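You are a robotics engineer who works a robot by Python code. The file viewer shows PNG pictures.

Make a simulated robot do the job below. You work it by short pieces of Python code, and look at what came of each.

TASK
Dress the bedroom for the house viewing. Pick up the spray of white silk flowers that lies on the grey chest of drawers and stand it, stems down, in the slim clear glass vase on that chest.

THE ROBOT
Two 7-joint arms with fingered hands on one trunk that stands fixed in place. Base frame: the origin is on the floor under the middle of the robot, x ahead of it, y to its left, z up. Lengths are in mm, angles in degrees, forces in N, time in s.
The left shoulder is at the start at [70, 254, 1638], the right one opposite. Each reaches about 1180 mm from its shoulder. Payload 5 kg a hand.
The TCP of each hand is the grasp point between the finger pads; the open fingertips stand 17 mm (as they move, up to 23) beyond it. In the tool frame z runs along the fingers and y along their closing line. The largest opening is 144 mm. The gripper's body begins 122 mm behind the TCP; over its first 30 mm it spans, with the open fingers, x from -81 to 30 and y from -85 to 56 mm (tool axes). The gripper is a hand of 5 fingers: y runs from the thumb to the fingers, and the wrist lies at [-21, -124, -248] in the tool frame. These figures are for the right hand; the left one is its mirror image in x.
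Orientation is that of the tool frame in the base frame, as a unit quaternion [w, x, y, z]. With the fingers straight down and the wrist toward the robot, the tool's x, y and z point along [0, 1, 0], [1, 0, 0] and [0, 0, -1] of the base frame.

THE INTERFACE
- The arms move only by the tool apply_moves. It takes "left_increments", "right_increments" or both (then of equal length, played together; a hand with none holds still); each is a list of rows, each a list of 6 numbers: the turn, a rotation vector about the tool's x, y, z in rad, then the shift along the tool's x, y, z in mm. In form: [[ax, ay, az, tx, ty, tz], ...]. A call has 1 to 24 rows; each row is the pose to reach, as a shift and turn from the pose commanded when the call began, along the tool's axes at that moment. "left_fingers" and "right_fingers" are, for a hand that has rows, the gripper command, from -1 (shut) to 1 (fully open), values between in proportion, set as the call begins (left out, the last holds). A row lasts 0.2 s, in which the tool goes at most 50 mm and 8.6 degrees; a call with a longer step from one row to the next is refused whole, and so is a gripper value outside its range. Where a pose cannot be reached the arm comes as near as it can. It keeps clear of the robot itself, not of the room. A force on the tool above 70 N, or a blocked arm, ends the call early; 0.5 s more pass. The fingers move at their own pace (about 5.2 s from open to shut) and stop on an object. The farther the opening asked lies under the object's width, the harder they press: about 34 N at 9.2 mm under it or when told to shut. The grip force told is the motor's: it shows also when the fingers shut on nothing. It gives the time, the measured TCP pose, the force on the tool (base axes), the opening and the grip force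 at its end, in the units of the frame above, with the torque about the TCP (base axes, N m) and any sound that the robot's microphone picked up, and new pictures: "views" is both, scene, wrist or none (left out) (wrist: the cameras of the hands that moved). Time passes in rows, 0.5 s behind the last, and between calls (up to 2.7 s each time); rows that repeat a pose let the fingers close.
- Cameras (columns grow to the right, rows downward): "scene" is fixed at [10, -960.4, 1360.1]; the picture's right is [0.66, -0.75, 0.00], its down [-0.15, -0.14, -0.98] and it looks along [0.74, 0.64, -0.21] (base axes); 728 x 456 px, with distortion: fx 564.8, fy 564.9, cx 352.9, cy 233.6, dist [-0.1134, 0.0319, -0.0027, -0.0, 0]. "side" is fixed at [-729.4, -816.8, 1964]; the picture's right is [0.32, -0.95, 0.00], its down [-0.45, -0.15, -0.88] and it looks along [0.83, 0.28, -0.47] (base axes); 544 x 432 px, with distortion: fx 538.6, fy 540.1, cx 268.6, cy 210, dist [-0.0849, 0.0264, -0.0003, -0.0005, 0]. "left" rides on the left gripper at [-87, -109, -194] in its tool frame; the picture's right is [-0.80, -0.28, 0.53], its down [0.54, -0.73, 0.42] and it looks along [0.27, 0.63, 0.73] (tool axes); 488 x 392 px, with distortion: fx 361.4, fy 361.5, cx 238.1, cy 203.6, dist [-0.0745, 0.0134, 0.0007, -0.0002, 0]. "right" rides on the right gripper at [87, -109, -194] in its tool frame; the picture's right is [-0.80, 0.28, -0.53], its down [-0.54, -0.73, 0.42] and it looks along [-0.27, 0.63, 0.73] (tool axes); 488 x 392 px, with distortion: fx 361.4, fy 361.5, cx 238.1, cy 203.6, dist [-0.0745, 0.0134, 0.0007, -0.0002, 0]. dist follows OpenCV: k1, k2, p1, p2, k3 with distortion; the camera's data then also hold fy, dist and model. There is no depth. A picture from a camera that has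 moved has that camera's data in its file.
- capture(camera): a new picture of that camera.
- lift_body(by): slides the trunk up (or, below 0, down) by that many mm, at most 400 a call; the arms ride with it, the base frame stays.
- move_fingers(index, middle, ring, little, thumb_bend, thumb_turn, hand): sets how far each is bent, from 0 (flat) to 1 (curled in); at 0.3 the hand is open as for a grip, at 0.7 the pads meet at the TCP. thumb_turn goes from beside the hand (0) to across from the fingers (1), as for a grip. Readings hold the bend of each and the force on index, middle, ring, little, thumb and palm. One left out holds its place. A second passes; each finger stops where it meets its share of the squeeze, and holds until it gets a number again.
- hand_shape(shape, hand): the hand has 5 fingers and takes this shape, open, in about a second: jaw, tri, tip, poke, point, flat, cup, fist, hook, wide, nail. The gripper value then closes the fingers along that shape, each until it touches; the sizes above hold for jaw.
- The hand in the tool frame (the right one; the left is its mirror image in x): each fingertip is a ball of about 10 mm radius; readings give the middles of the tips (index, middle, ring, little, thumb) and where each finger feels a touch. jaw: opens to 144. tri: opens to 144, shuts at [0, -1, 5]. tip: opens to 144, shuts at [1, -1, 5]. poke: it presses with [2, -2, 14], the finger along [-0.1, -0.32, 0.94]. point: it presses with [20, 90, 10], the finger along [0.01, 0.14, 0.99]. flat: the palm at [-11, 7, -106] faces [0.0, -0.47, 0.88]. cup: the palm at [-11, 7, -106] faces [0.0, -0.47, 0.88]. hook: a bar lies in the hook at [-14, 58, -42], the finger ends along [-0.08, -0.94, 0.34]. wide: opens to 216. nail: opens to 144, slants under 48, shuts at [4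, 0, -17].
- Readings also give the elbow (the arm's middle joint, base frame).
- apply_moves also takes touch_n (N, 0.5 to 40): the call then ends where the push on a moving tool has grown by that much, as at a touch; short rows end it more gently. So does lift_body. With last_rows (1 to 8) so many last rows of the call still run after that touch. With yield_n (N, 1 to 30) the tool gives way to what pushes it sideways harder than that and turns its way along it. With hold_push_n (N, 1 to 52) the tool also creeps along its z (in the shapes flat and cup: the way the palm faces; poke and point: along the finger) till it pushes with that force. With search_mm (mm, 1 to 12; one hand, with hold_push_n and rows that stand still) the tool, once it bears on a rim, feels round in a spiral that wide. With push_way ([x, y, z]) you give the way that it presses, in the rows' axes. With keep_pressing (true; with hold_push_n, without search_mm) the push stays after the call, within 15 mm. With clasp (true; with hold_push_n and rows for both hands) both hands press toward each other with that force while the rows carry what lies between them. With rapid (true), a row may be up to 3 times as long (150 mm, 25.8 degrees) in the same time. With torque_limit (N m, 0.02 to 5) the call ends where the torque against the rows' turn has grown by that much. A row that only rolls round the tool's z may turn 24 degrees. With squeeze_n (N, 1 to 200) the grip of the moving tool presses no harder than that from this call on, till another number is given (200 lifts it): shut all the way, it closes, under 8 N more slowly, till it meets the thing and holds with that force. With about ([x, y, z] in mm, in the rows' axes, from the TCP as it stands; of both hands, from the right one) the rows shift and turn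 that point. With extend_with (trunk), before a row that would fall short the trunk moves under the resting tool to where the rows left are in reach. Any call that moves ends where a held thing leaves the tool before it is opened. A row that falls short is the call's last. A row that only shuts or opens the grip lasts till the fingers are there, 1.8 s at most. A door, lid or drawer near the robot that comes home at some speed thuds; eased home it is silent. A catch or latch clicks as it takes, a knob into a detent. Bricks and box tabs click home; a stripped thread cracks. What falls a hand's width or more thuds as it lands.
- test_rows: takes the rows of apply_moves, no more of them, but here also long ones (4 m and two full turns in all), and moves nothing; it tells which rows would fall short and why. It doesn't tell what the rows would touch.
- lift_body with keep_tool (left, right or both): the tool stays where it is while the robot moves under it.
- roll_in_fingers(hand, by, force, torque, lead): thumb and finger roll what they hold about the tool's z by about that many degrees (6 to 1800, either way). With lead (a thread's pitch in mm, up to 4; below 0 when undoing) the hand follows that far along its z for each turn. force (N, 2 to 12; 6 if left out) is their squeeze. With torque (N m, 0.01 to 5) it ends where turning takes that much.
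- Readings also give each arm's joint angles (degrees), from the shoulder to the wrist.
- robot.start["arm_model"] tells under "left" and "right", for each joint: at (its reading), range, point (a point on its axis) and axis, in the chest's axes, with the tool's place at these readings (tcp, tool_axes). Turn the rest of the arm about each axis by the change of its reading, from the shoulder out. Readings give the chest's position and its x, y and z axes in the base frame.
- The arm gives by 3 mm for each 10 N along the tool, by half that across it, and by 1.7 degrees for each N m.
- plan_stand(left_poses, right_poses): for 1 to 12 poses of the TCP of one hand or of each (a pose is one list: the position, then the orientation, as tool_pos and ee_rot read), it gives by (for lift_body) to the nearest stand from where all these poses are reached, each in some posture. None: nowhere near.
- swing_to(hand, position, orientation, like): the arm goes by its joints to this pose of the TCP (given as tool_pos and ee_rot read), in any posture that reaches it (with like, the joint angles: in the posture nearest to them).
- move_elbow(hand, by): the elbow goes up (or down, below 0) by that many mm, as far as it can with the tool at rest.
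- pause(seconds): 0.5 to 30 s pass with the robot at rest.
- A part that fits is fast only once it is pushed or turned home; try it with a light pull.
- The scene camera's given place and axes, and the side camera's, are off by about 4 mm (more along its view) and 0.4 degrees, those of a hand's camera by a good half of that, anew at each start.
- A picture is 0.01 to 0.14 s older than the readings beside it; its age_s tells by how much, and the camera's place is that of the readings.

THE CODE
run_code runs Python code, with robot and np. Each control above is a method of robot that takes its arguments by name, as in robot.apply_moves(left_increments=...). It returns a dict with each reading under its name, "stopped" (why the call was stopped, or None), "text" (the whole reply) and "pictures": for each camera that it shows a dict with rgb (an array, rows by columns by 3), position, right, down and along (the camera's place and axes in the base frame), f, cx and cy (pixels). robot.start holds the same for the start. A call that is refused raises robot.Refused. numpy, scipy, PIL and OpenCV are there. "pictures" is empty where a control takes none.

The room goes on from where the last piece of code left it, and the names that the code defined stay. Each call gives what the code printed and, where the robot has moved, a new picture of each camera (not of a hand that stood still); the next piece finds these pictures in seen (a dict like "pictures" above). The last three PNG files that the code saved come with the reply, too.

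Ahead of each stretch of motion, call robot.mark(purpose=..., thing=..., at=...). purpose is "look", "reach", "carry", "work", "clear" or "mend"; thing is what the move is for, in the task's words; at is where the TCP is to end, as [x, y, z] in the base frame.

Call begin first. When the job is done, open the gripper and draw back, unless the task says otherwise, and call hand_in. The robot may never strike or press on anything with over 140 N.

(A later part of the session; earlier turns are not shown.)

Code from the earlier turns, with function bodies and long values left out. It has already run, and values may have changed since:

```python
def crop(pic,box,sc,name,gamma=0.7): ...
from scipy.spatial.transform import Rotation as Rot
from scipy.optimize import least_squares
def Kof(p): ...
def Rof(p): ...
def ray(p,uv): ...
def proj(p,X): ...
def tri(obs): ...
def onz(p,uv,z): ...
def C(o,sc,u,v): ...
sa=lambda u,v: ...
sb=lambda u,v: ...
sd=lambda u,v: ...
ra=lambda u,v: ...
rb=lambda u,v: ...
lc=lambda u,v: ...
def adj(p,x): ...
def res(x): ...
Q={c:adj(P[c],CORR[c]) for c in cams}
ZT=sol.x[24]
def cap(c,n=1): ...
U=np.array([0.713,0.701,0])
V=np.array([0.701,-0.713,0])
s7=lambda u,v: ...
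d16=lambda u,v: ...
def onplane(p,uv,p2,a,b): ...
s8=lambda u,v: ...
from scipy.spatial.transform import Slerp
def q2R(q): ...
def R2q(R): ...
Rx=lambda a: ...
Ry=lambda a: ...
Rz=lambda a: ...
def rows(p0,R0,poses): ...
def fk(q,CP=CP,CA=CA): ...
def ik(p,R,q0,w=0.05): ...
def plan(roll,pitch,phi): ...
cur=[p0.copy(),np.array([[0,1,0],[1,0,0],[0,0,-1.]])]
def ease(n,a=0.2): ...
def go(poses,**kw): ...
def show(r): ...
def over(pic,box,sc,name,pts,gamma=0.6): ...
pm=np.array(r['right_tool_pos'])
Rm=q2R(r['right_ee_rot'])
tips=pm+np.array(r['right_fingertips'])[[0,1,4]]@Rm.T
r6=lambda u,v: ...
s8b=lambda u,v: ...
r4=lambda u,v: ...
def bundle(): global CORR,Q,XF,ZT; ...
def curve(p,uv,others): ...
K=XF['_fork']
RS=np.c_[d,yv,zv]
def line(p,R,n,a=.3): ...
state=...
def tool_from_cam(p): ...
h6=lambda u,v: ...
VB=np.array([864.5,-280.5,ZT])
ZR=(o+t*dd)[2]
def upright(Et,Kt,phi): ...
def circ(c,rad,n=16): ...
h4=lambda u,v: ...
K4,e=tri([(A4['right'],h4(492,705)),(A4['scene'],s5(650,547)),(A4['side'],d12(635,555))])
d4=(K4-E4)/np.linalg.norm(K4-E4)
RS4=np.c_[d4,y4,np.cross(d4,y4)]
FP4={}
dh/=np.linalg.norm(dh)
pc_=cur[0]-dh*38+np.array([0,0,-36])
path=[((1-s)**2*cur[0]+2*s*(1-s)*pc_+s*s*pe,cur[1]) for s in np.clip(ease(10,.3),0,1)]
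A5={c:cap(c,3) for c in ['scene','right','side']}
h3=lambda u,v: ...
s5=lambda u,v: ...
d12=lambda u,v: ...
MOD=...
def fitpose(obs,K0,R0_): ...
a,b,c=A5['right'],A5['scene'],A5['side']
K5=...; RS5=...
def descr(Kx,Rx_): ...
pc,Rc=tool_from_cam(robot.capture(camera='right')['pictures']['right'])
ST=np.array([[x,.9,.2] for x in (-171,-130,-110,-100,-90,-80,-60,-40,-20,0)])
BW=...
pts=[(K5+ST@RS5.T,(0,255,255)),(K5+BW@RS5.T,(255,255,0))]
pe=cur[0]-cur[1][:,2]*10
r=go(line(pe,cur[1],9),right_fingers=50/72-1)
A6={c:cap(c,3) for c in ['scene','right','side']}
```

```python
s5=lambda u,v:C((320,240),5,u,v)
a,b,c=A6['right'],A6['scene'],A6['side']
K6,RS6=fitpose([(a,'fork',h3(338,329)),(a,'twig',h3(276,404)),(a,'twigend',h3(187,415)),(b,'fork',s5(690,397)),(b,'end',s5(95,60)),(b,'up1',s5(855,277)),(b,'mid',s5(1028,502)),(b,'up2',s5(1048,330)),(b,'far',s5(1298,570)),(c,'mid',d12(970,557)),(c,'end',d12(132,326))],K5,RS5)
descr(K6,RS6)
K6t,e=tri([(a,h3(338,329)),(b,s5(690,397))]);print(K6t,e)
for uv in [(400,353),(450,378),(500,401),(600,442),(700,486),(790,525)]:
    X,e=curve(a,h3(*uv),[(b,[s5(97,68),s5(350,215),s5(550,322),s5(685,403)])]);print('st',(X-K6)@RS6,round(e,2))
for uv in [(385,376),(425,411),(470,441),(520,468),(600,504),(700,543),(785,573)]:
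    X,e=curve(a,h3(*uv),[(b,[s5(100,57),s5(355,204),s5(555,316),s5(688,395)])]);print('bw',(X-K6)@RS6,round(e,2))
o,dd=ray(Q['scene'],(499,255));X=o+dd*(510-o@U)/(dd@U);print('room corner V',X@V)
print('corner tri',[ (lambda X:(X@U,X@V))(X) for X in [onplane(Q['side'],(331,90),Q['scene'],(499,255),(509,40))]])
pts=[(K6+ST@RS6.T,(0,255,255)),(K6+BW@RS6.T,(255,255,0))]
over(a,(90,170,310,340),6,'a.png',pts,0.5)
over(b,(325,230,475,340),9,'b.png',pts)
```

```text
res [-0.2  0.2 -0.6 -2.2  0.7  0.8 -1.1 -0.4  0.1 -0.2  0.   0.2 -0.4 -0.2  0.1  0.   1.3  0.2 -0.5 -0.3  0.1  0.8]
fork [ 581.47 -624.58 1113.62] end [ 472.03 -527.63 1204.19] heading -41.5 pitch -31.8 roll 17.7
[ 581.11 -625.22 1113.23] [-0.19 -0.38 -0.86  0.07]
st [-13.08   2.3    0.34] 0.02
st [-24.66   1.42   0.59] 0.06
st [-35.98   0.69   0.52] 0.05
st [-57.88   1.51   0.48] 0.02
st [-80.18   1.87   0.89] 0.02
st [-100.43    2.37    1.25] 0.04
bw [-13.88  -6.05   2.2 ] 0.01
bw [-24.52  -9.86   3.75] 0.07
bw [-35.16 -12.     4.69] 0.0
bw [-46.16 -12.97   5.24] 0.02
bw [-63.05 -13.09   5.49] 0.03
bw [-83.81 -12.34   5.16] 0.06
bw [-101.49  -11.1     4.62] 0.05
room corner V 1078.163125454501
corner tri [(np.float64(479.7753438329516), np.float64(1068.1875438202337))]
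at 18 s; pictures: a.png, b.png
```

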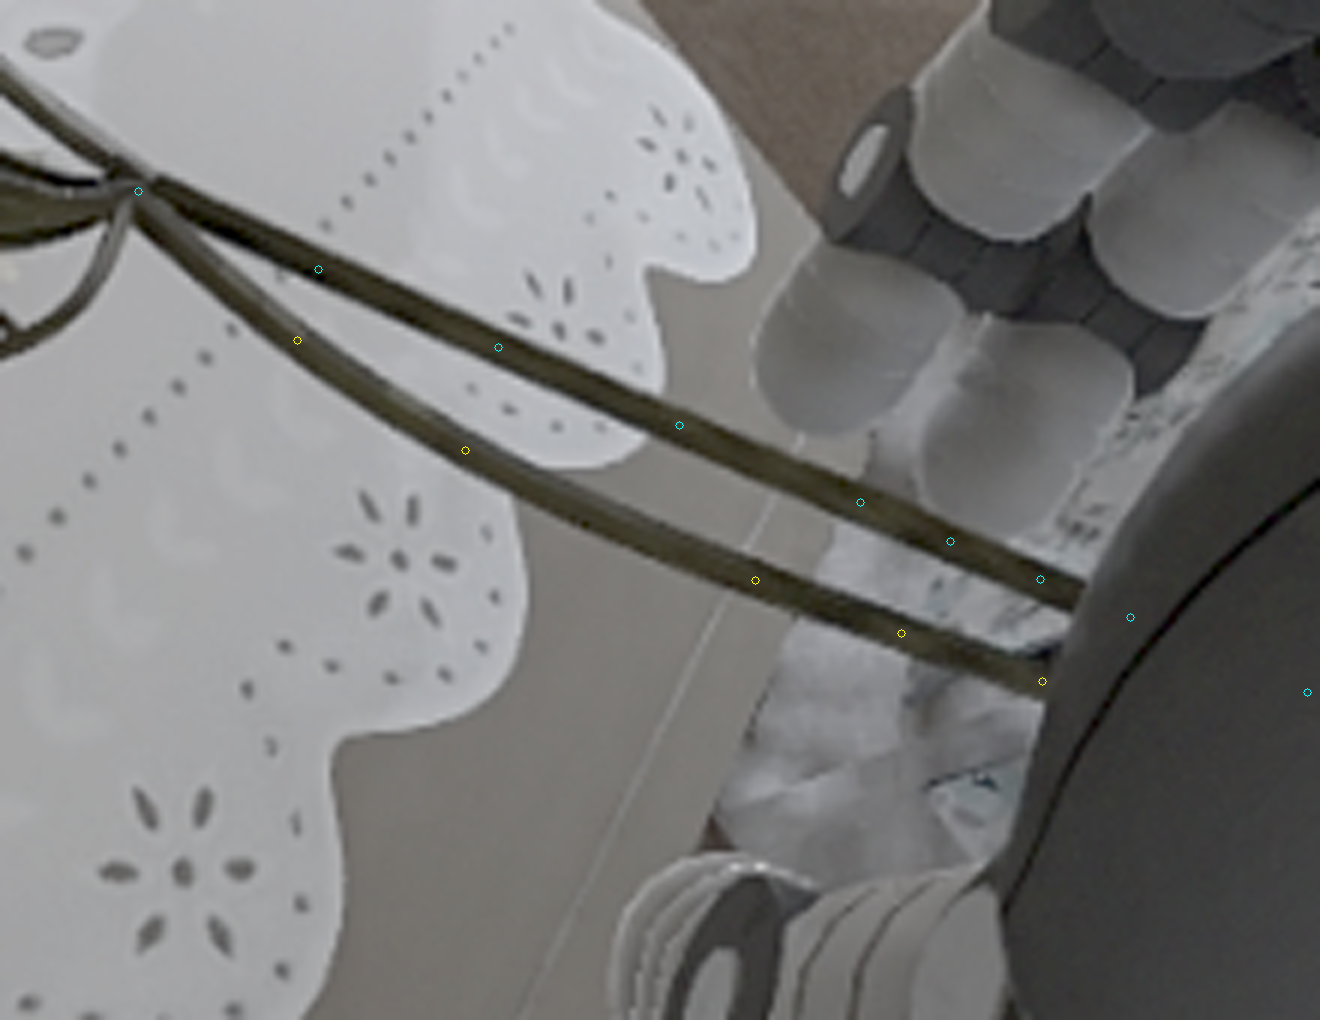

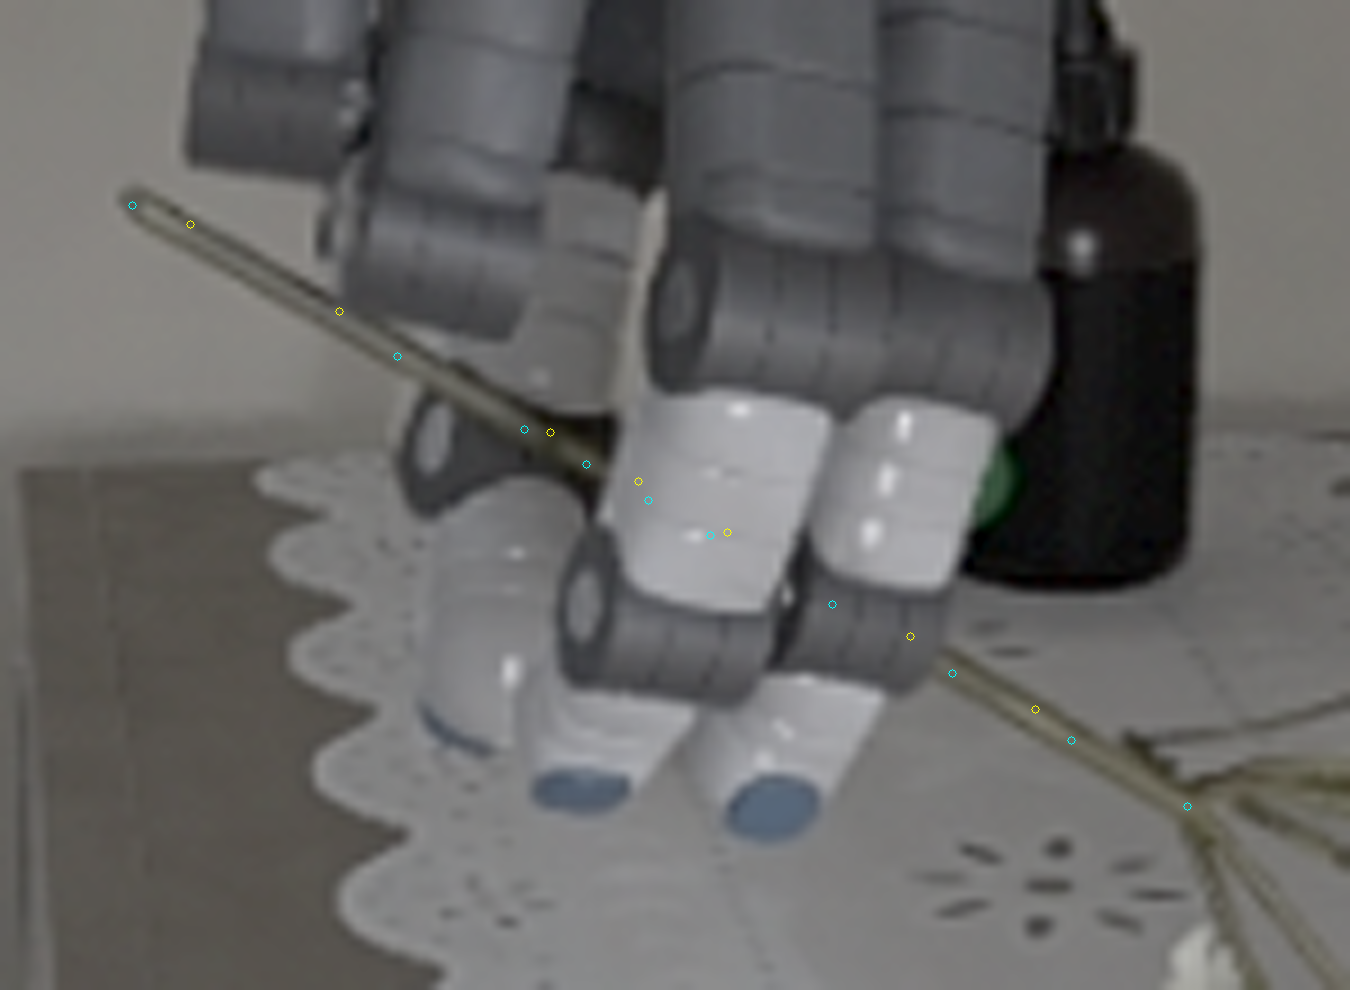

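```python
ROLL,PITCH=68,8
Gs=np.array([-27,-4.2,2.2])
Rrel=Rx(ROLL)@Ry(PITCH);Rg=RS6@Rrel;G=K6+RS6@Gs;pg=G-Rg@np.array([0,0,4.3]);print(pg,Rg)
R4s=Rx(-67)
SPR=np.array([R4s@((X-K4)@RS4) for X in FP4.values()]+[MOD[k] for k in('twig','twigend','low')]+[[36,-36,-20]])
STEM=np.array([[x,-4,2] for x in np.arange(-170,1,5)])
def seg(a,b,n=4): return [np.array(a)+(np.array(b)-np.array(a))*t for t in np.linspace(0,1,n)]
HAND=np.array(seg([13,35,5],[13,48,-16])+seg([13,48,-16],[15,62,-47])+seg([-12,35,5],[-12,48,-16])+seg([-12,48,-16],[-12,64,-47])+seg([15,62,-47],[20,46,-105])+seg([0,-37,4],[0,-45,-28])+seg([0,-45,-28],[5,-55,-100])+[[-38,40,-45],[-36,10,-60],[-60,30,-62],[-56,5,-72],[-70,30,-120],[87,-109,-194],[-21,-124,-248]])
def regrip_path(n=20):
    # the stem point that passes the hand slides from s0 to the grip point while the hand rolls round it
    Rr0=RS6.T@cur[1];e0=Rot.from_matrix(Rr0).as_euler('XYZ',degrees=True);e1=np.array([ROLL,PITCH,0.])
    S0=np.array([-92,-5.5,2.8]);t0=cur[1].T@(K6+RS6@S0-cur[0]);t1=np.array([0,0,4.3]);print(e0,t0)
    out=[];sm=lambda u:(lambda v:v*v*(3-2*v))(np.clip(u,0,1))
    for s in np.clip(ease(n,.22),0,1):
        e=e0+(e1-e0)*np.array([s,sm(s/.9),sm(s/.5)]);R=RS6@Rot.from_euler('XYZ',e,degrees=True).as_matrix()
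        Sx=S0+(Gs-S0)*sm((s-.3)/.7);t=t0+(t1-t0)*sm(s/.5)
        out.append((K6+RS6@Sx-R@t,R))
    return out
path=regrip_path()
q=np.array(r['right_joint angles'])
for p,R in path:
    h=p+HAND@R.T;q,e=ik(p,R,q);J=fk(q)[2]
    print(p.round(),'h %.0f camV %.0f wrV %.0f elV %.0f stem %.0f bloss %.0f'%(h[:,2].min()-ZT,h[-2]@V,h[-1]@V,J[3]@V,np.linalg.norm(h[:,None]-(K6+STEM@RS6.T),axis=2).min(),np.linalg.norm(h[:,None]-(K6+SPR@RS6.T),axis=2).min()),q.round(),round(e,1),J[3].round())
print(robot.test_rows(right_increments=rows(cur[0],cur[1],path))['text'])
```

```text
[ 564.   -608.53 1127.72] [[ 0.54 -0.44  0.71]
 [-0.67  0.29  0.69]
 [-0.51 -0.85 -0.14]]
[-32.78  17.99  -0.89] [  0.41  -4.33 -24.84]
[ 516. -572. 1139.] h 102 camV 869 wrV 774 elV 687 stem 26 bloss 92 [  80.   60. -112.   93.   78. -110.  156.] 0.0 [ 328. -642. 1577.]
[ 516. -571. 1139.] h 103 camV 873 wrV 778 elV 686 stem 26 bloss 92 [  80.   61. -111.   93.   78. -109.  157.] 0.0 [ 322. -646. 1579.]
[ 518. -570. 1139.] h 106 camV 879 wrV 785 elV 684 stem 27 bloss 91 [  80.   62. -110.   94.   80. -107.  157.] 0.0 [ 311. -653. 1581.]
[ 519. -568. 1141.] h 110 camV 887 wrV 795 elV 680 stem 29 bloss 91 [  80.   65. -109.   94.   82. -104.  157.] 0.0 [ 296. -662. 1585.]
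[ 522. -567. 1145.] h 110 camV 898 wrV 807 elV 674 stem 33 bloss 91 [  80.   67. -107.   95.   85. -101.  157.] 0.0 [ 276. -673. 1590.]
[ 524. -566. 1151.] h 112 camV 909 wrV 819 elV 666 stem 38 bloss 91 [  80.   70. -106.   95.   88.  -97.  156.] 0.0 [ 255. -683. 1595.]
[ 525. -567. 1156.] h 114 camV 918 wrV 831 elV 657 stem 36 bloss 92 [  80.   73. -104.   95.   91.  -94.  154.] 0.0 [ 234. -692. 1599.]
[ 527. -569. 1160.] h 114 camV 928 wrV 843 elV 648 stem 34 bloss 91 [  79.   76. -103.   95.   95.  -90.  152.] 0.0 [ 213. -700. 1602.]
[ 530. -573. 1160.] h 112 camV 938 wrV 855 elV 639 stem 34 bloss 88 [  78.   78. -103.   94.   99.  -85.  150.] 0.0 [ 194. -705. 1604.]
[ 534. -578. 1158.] h 107 camV 948 wrV 867 elV 631 stem 34 bloss 83 [  77.   80. -102.   92.  103.  -81.  146.] 0.0 [ 179. -709. 1605.]
[ 538. -583. 1153.] h 100 camV 957 wrV 876 elV 624 stem 34 bloss 76 [  76.   82. -102.   90.  108.  -76.  142.] 0.0 [ 166. -712. 1605.]
[ 543. -588. 1149.] h 92 camV 964 wrV 885 elV 619 stem 34 bloss 68 [  74.   83. -102.   88.  115.  -72.  137.] 0.0 [ 157. -714. 1604.]
[ 549. -593. 1144.] h 86 camV 970 wrV 891 elV 615 stem 35 bloss 61 [  71.   84. -102.   86.  122.  -68.  131.] 0.0 [ 150. -715. 1603.]
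[ 554. -598. 1139.] h 79 camV 974 wrV 894 elV 612 stem 35 bloss 55 [  69.   84. -103.   83.  130.  -64.  124.] 0.0 [ 146. -716. 1600.]
[ 558. -603. 1134.] h 72 camV 974 wrV 894 elV 610 stem 35 bloss 50 [  66.   84. -103.   81.  138.  -61.  118.] 0.0 [ 142. -716. 1597.]
[ 561. -606. 1131.] h 62 camV 972 wrV 890 elV 609 stem 35 bloss 48 [  63.   84. -103.   79.  148.  -58.  110.] 0.0 [ 140. -716. 1593.]
[ 563. -608. 1129.] h 55 camV 967 wrV 884 elV 607 stem 35 bloss 44 [  60.   84. -103.   78.  156.  -57.  104.] 0.0 [ 138. -716. 1590.]
[ 564. -608. 1128.] h 51 camV 963 wrV 878 elV 606 stem 35 bloss 42 [  59.   84. -104.   78.  162.  -56.  100.] 0.0 [ 137. -716. 1587.]
[ 564. -609. 1128.] h 49 camV 959 wrV 874 elV 603 stem 35 bloss 42 [ 50.  84. -95.  77. 164. -56.  98.] 0.1 [ 132. -716. 1581.]
[ 564. -609. 1128.] h 49 camV 958 wrV 873 elV 601 stem 35 bloss 42 [ 44.  84. -88.  77. 164. -56.  98.] 0.1 [ 129. -716. 1578.]
every row is in reach
right fingertips at the last pose, as now bent (base frame): [[559.0, -602.0, 1092.0], [546.0, -586.0, 1104.0], [493.0, -642.0, 1165.0], [478.0, -637.0, 1177.0], [583.0, -616.0, 1159.0]]
at 18 s; pictures: scene, side
```

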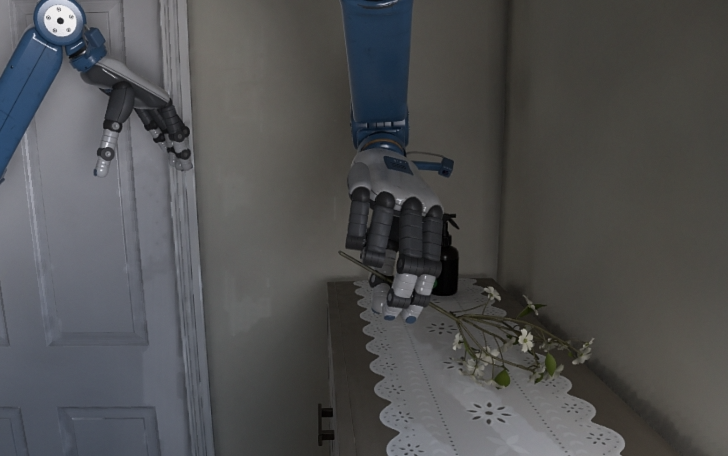

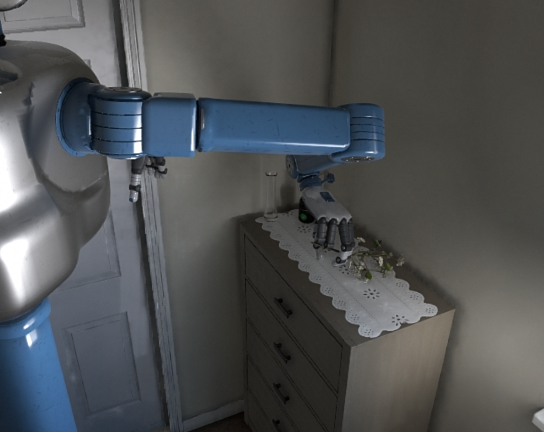

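```python
rp=path
Et2=Rg.T@(K6+RS6@MOD['end']-pg);Kt2=Rg.T@(K6-pg);print(Et2,Kt2)
def carry(pa,Ra,pb,Rb,n=24,up=170):
    ss=np.clip(ease(n,.25),0,1);b0,b1,b2,b3=pa,pa+np.array([0,10,up]),pb+np.array([-150,-130,25]),pb
    sl=Slerp([0,1],Rot.from_matrix([Ra,Rb]));sr=np.r_[0,0,np.clip(ease(n-4,.2),0,1),1,1]
    return [((1-s)**3*b0+3*s*(1-s)**2*b1+3*s*s*(1-s)*b2+s**3*b3,sl(u).as_matrix()) for s,u in zip(ss,sr)]
for phi in (25,40,55):
    Rf=upright(Et2,Kt2,phi);ph=np.array([VB[0],VB[1],ZR+30])-Rf@Et2
    cp=carry(pg,Rg,ph,Rf);ins=[(ph-[0,0,70],Rf),(ph-[0,0,145],Rf)]
    sp=ph+((K6+SPR@RS6.T-pg)@Rg)@Rf.T
    print('phi',phi,'turn',np.degrees(Rot.from_matrix(Rg.T@Rf).magnitude()),'blossom U',(sp@U).max())
    q=np.array(r['right_joint angles'])
    for i,(p,R) in enumerate(rp+cp+ins):
        q,e=ik(p,R,q)
        if i>=19 and (i%2==1): print('  ',q.round(),round(e,1),fk(q)[2][3].round(),fk(q)[2][5].round())
    print(robot.test_rows(right_increments=rows(cur[0],cur[1],rp[1::2]+cp[1::2]+ins))['text'])
```

```text
[-142.93   -0.47  -20.55] [27.39 -0.47  3.39]
phi 25 turn 122.66403648737403 blossom U 470.4137652392799
   [ 44.  84. -88.  77. 164. -56.  98.] 0.1 [ 129. -716. 1578.] [ 430. -801. 1278.]
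   [ 44.  85. -88.  78. 163. -56.  99.] 0.0 [ 125. -717. 1583.] [ 430. -800. 1287.]
   [ 45.  88. -87.  84. 161. -51. 100.] 0.0 [ 106. -721. 1605.] [ 425. -787. 1319.]
   [ 47.  94. -85.  96. 154. -38. 102.] 0.0 [  74. -723. 1639.] [ 412. -746. 1368.]
   [ 44.  98. -80. 108. 138. -21. 110.] 0.0 [  51. -722. 1666.] [ 401. -683. 1413.]
   [ 47.  99. -80. 118.  72. -12. 168.] 0.4 [  49. -722. 1666.] [ 401. -612. 1438.]
   [ 128.  104. -147.  123.   48.  -29.  172.] 23.9 [  15. -713. 1557.] [ 409. -562. 1459.]
   [ 131.  101. -147.  125.   38.  -31.  172.] 76.2 [  35. -717. 1568.] [ 422. -539. 1488.]
   [ 132.   96. -147.  126.   28.  -32.  172.] 131.4 [  70. -721. 1597.] [ 443. -516. 1515.]
   [  8.  44. -22. 118. -26. -50. 172.] 0.2 [ 151. -567. 1297.] [ 513. -340. 1371.]
   [ 13.  35. -26. 110. -43. -46. 172.] 0.0 [ 187. -513. 1264.] [ 557. -300. 1336.]
   [ 15.  31. -26. 105. -50. -43. 172.] 0.0 [ 208. -480. 1250.] [ 584. -278. 1322.]
   [ 16.  30. -27. 104. -50. -43. 172.] 0.0 [ 216. -472. 1248.] [ 592. -271. 1321.]
   [  9. -14.  18.  88. -66.   6. 145.] 0.2 [ 175. -154. 1191.] [ 592. -271. 1176.]
right hand would fall short: row 16, 17, 18, 19, 20, 21, 22, 23, 24 (row 16: joint 7 at its end (1 is at the shoulder); short by 60.0 mm and 16.0 degrees; another posture of the arm reaches the last pose; with extend_with the robot looks for a place from which the rows are in reach)
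right fingertips at the last pose, as now bent (base frame): [[883.0, -311.0, 1245.0], [887.0, -309.0, 1222.0], [795.0, -302.0, 1187.0], [788.0, -303.0, 1169.0], [853.0, -245.0, 1233.0]]
phi 40 turn 121.81876562928292 blossom U 460.24792617492955
   [ 44.  84. -88.  77. 164. -56.  98.] 0.1 [ 129. -716. 1578.] [ 430. -801. 1278.]
   [ 44.  85. -88.  78. 163. -56.  99.] 0.0 [ 125. -717. 1583.] [ 430. -800. 1287.]
   [ 45.  88. -87.  84. 161. -52.  99.] 0.0 [ 107. -720. 1603.] [ 425. -789. 1317.]
   [ 47.  93. -86.  94. 158. -40.  97.] 0.0 [  77. -723. 1635.] [ 412. -754. 1361.]
   [ 47.  97. -84. 105. 151. -24.  95.] 0.0 [  54. -722. 1658.] [ 402. -699. 1400.]
   [ 38.  98. -73. 114. 134.  -8. 104.] 0.1 [  57. -722. 1671.] [ 402. -638. 1422.]
   [ -5. 100. -33. 119. 149.  13.  82.] 0.1 [ 105. -718. 1696.] [ 414. -575. 1427.]
   [ 29.  88. -60. 122. 164.  25.  49.] 3.0 [ 107. -721. 1608.] [ 436. -515. 1415.]
   [ 31.  78. -59. 120. 157.  36.  38.] 0.0 [ 150. -706. 1542.] [ 472. -456. 1397.]
   [ 33.  68. -60. 115. 144.  42.  30.] 0.0 [ 198. -675. 1476.] [ 518. -405. 1364.]
   [ 35.  59. -60. 107. 133.  44.  27.] 0.0 [ 239. -640. 1430.] [ 564. -369. 1334.]
   [ 37.  55. -61. 103. 129.  43.  26.] 0.0 [ 263. -617. 1411.] [ 591. -349. 1322.]
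   [ 38.  53. -61. 102. 129.  43.  25.] 0.0 [ 270. -610. 1407.] [ 599. -341. 1321.]
   [ 33.  46. -65.  86. 109.  45.  44.] 0.0 [ 272. -566. 1351.] [ 599. -341. 1176.]
right hand would fall short: row 20, 21, 22, 23, 24 (row 20: joint 1, 2 at its end (1 is at the shoulder); short by 33.0 mm and 8.0 degrees; another posture of the arm reaches the last pose; with extend_with the robot looks for a place from which the rows are in reach)
right fingertips at the last pose, as now bent (base frame): [[890.0, -305.0, 1245.0], [894.0, -302.0, 1222.0], [803.0, -320.0, 1187.0], [797.0, -322.0, 1169.0], [845.0, -249.0, 1233.0]]
phi 55 turn 122.06251127479818 blossom U 452.80881800585615
   [ 44.  84. -88.  77. 164. -56.  98.] 0.1 [ 129. -716. 1578.] [ 430. -801. 1278.]
   [ 44.  85. -88.  78. 163. -56.  99.] 0.0 [ 125. -717. 1583.] [ 430. -800. 1287.]
   [ 45.  88. -87.  83. 162. -52.  98.] 0.0 [ 109. -720. 1602.] [ 425. -791. 1315.]
   [ 46.  93. -86.  92. 161. -42.  93.] 0.0 [  81. -723. 1630.] [ 413. -761. 1354.]
   [ 49.  96. -86. 102. 161. -29.  84.] 0.0 [  60. -723. 1650.] [ 404. -716. 1387.]
   [ 53.  97. -88. 109. 162. -15.  72.] 0.0 [  55. -723. 1651.] [ 408. -665. 1405.]
   [  83.   95. -114.  114.  164.   -3.   58.] 0.4 [  63. -723. 1624.] [ 423. -612. 1410.]
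   [  98.   88. -130.  115.  126.   13.   86.] 0.0 [ 113. -721. 1620.] [ 450. -560. 1401.]
   [  95.   79. -130.  113.  123.   28.   80.] 0.0 [ 188. -708. 1625.] [ 489. -511. 1383.]
   [  91.   69. -129.  108.  120.   42.   74.] 0.0 [ 267. -680. 1618.] [ 539. -467. 1357.]
   [  88.   60. -128.  101.  117.   50.   69.] 0.0 [ 326. -646. 1606.] [ 587. -435. 1332.]
   [  86.   56. -127.   97.  117.   52.   68.] 0.0 [ 355. -625. 1598.] [ 616. -415. 1322.]
   [  86.   54. -126.   96.  117.   52.   68.] 0.0 [ 364. -618. 1596.] [ 624. -408. 1321.]
   [  73.   45. -127.   80.  111.   61.   77.] 0.0 [ 399. -564. 1512.] [ 624. -408. 1176.]
every row is in reach
right fingertips at the last pose, as now bent (base frame): [[896.0, -298.0, 1245.0], [898.0, -294.0, 1222.0], [815.0, -335.0, 1187.0], [810.0, -339.0, 1169.0], [837.0, -256.0, 1233.0]]
at 18 s; pictures: scene, side
```

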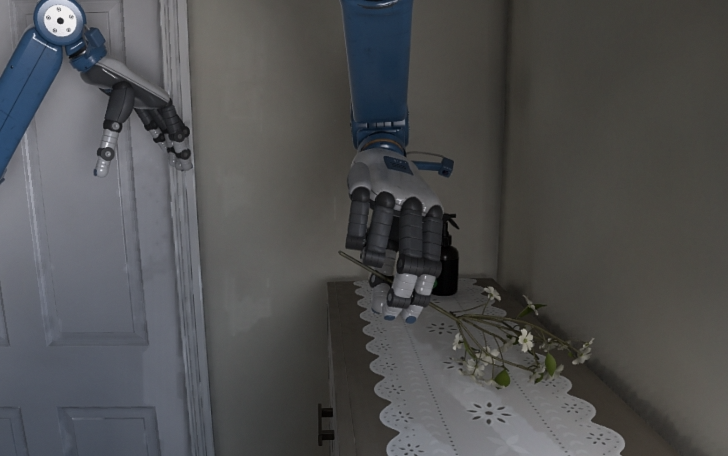

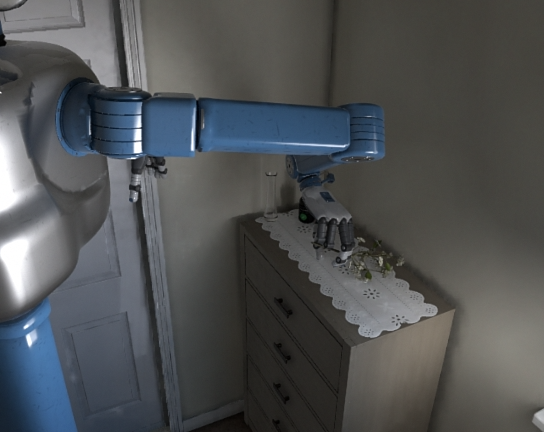

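```python
robot.mark(purpose='reach',thing='spray of white silk flowers',at=[float(v) for v in pg])
r=go(rp);state(r);print('G in tool',Rm.T@(G-pm))
pc,Rc=tool_from_cam(robot.capture(camera='right')['pictures']['right']);print('G in tool (now)',Rc.T@(G-pc))
A7={c:cap(c,3) for c in ['scene','right','side']}
pts=[(tips,(255,0,0)),(K6+ST@RS6.T,(0,255,255)),(K6+BW@RS6.T,(255,255,0)),(np.array([G]),(0,255,0))]
over(A7['right'],(120,180,340,350),6,'a.png',pts,0.5)
over(A7['scene'],(325,230,525,380),7,'b.png',pts)
over(A7['side'],(300,205,410,300),12,'c.png',pts)
```

```text
stopped None
time_s: 22.1
right_tool_pos: [564.1, -607.9, 1127.7]
right_ee_rot: [0.653, -0.587, 0.471, -0.085]
right_force: [0.8, 0.2, 0.1]
right_torque: [0.03, -0.05, 0.0]
right_opening: 51.7
right_finger_force: 0.1
right_shape: tri
right_bend: [0.56, 0.56, 0.95, 0.96, 0.55, 1.0]
right_finger forces: [0.1, 0.0, 0.1, 0.0, 0.1, 0.1]
right_fingertips: [[13.1, 35.7, 5.7], [-11.9, 34.9, 5.8], [-35.7, -9.6, -79.2], [-52.2, -12.0, -87.7], [-0.6, -37.1, 4.0]]
right_joint angles: [42.9, 84.6, -87.7, 78.7, 164.1, -55.0, 97.8]
right_elbow: [124.9, -716.8, 1581.7]
right joints allow a turn about the tool's z of: [80.0, -20.0]
trunk travel left (down, up): [-736.0, 204.0]
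chest position: [6.9, -5.7, 1637.3]
err [ 0.1   0.63 -0.02] [ 0.27 -0.05 -0.07]
G in tool [ 0.36 -0.15  3.79]
G in tool (now) [ 0.54 -0.55  3.65]
at 22 s; pictures: scene, right, side, a.png, b.png, c.png
```

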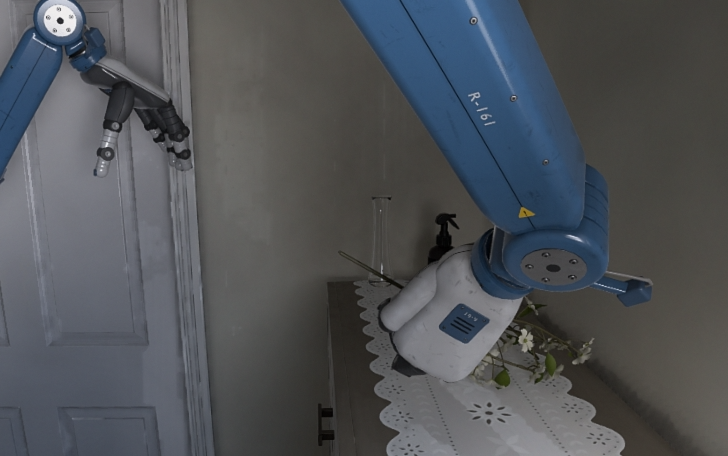

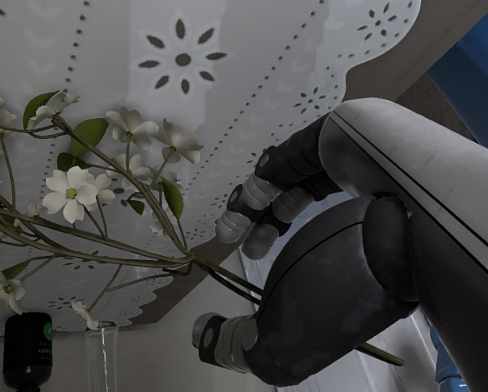

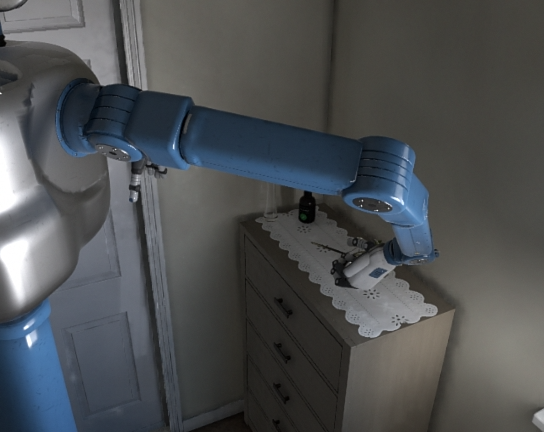

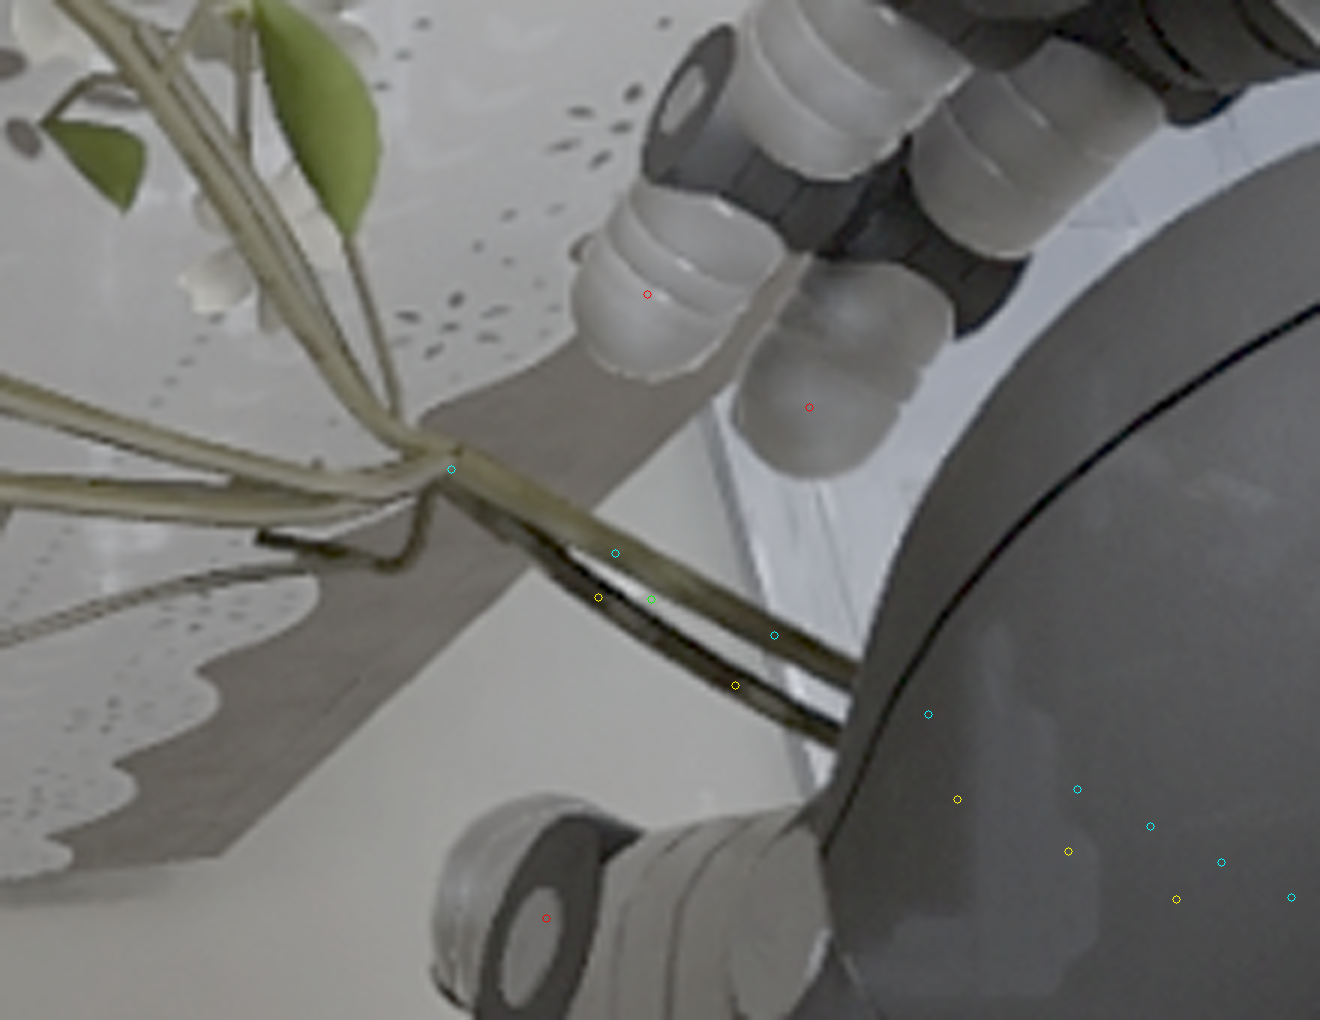

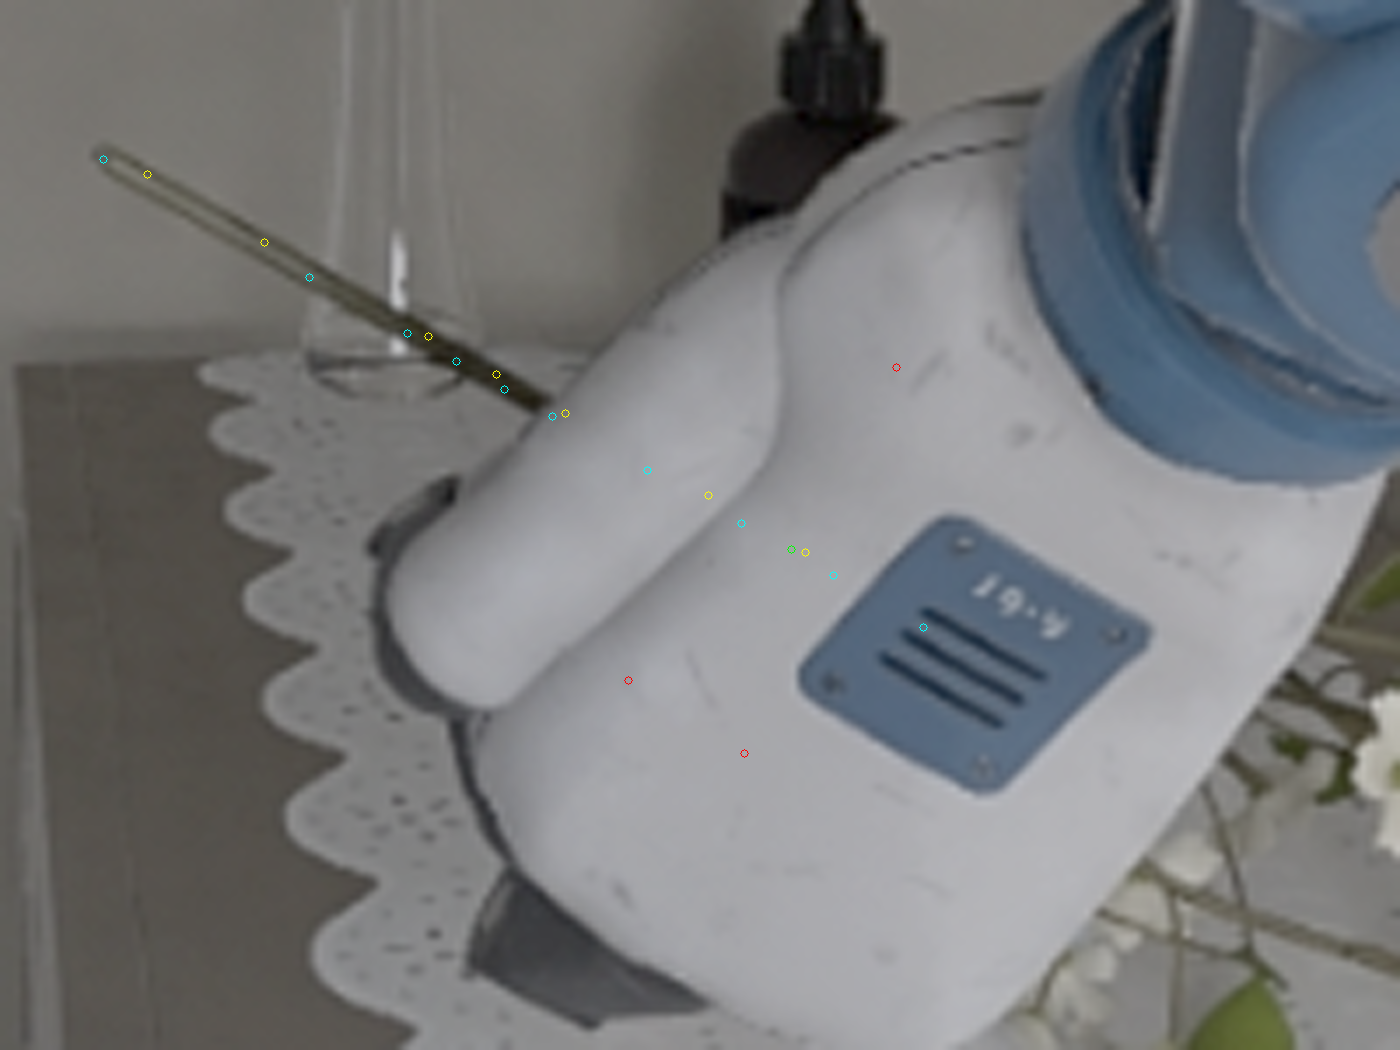

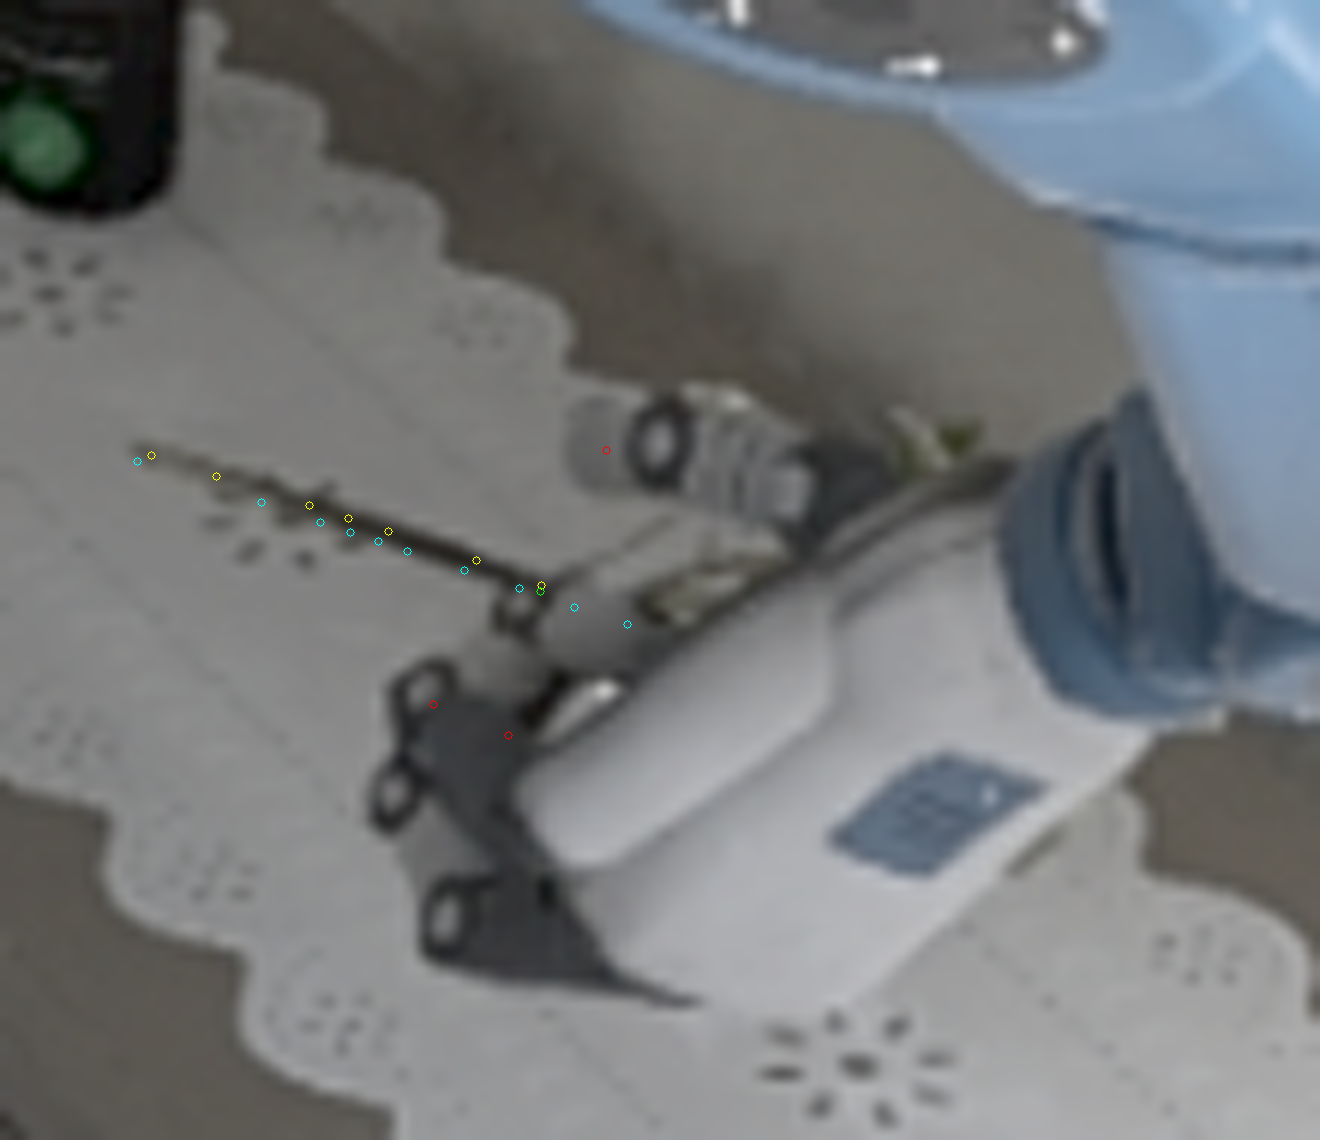

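```python
RAW7=robot.capture(camera='right')['pictures']['right']
tgt=cur[0]+Rg@np.array([0.3,0.8,-0.7])
r=go([(tgt,Rg)]*10,right_fingers=-1,squeeze_n=15);state(r)
A8={c:cap(c,3) for c in ['scene','right','side']}
pts=[(tips,(255,0,0)),(K6+ST@RS6.T,(0,255,255)),(K6+BW@RS6.T,(255,255,0)),(np.array([G]),(0,255,0))]
over(A8['right'],(130,180,430,392),5,'a.png',pts,0.5)
over(A8['scene'],(325,230,625,410),5,'b.png',pts)
```

```text
stopped None
time_s: 24.6
right_tool_pos: [562.9, -608.5, 1126.8]
right_ee_rot: [0.653, -0.588, 0.47, -0.085]
right_force: [-0.5, -0.4, 2.0]
right_mean force: [0.13, 0.02, 0.19]
right_torque: [-0.03, 0.0, -0.04]
right_opening: 0.9
right_finger_force: 15.4
right_shape: tri
right_bend: [0.7, 0.71, 0.96, 0.97, 0.69, 1.0]
right_finger forces: [1.8, 3.5, 0.1, 0.0, 5.7, 0.0]
right_fingertips: [[11.9, 8.5, 4.3], [-11.9, 5.5, 5.4], [-35.0, -9.7, -80.3], [-50.5, -10.9, -88.8], [-0.9, -13.2, 4.0]]
right_touch: [[13.3, -0.7, 4.9], [-12.1, -0.9, 6.1], -, -, [1.3, -5.4, 4.6]]
right_joint angles: [42.8, 84.7, -87.8, 78.6, 164.2, -55.1, 97.5]
right_elbow: [124.9, -716.8, 1581.7]
right joints allow a turn about the tool's z of: [80.0, -20.0]
trunk travel left (down, up): [-736.0, 204.0]
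chest position: [7.0, -5.7, 1637.3]
err [-0.4   0.48 -0.19] [ 0.19 -0.11  0.06]
at 25 s; pictures: scene, right, side, a.png, b.png
```

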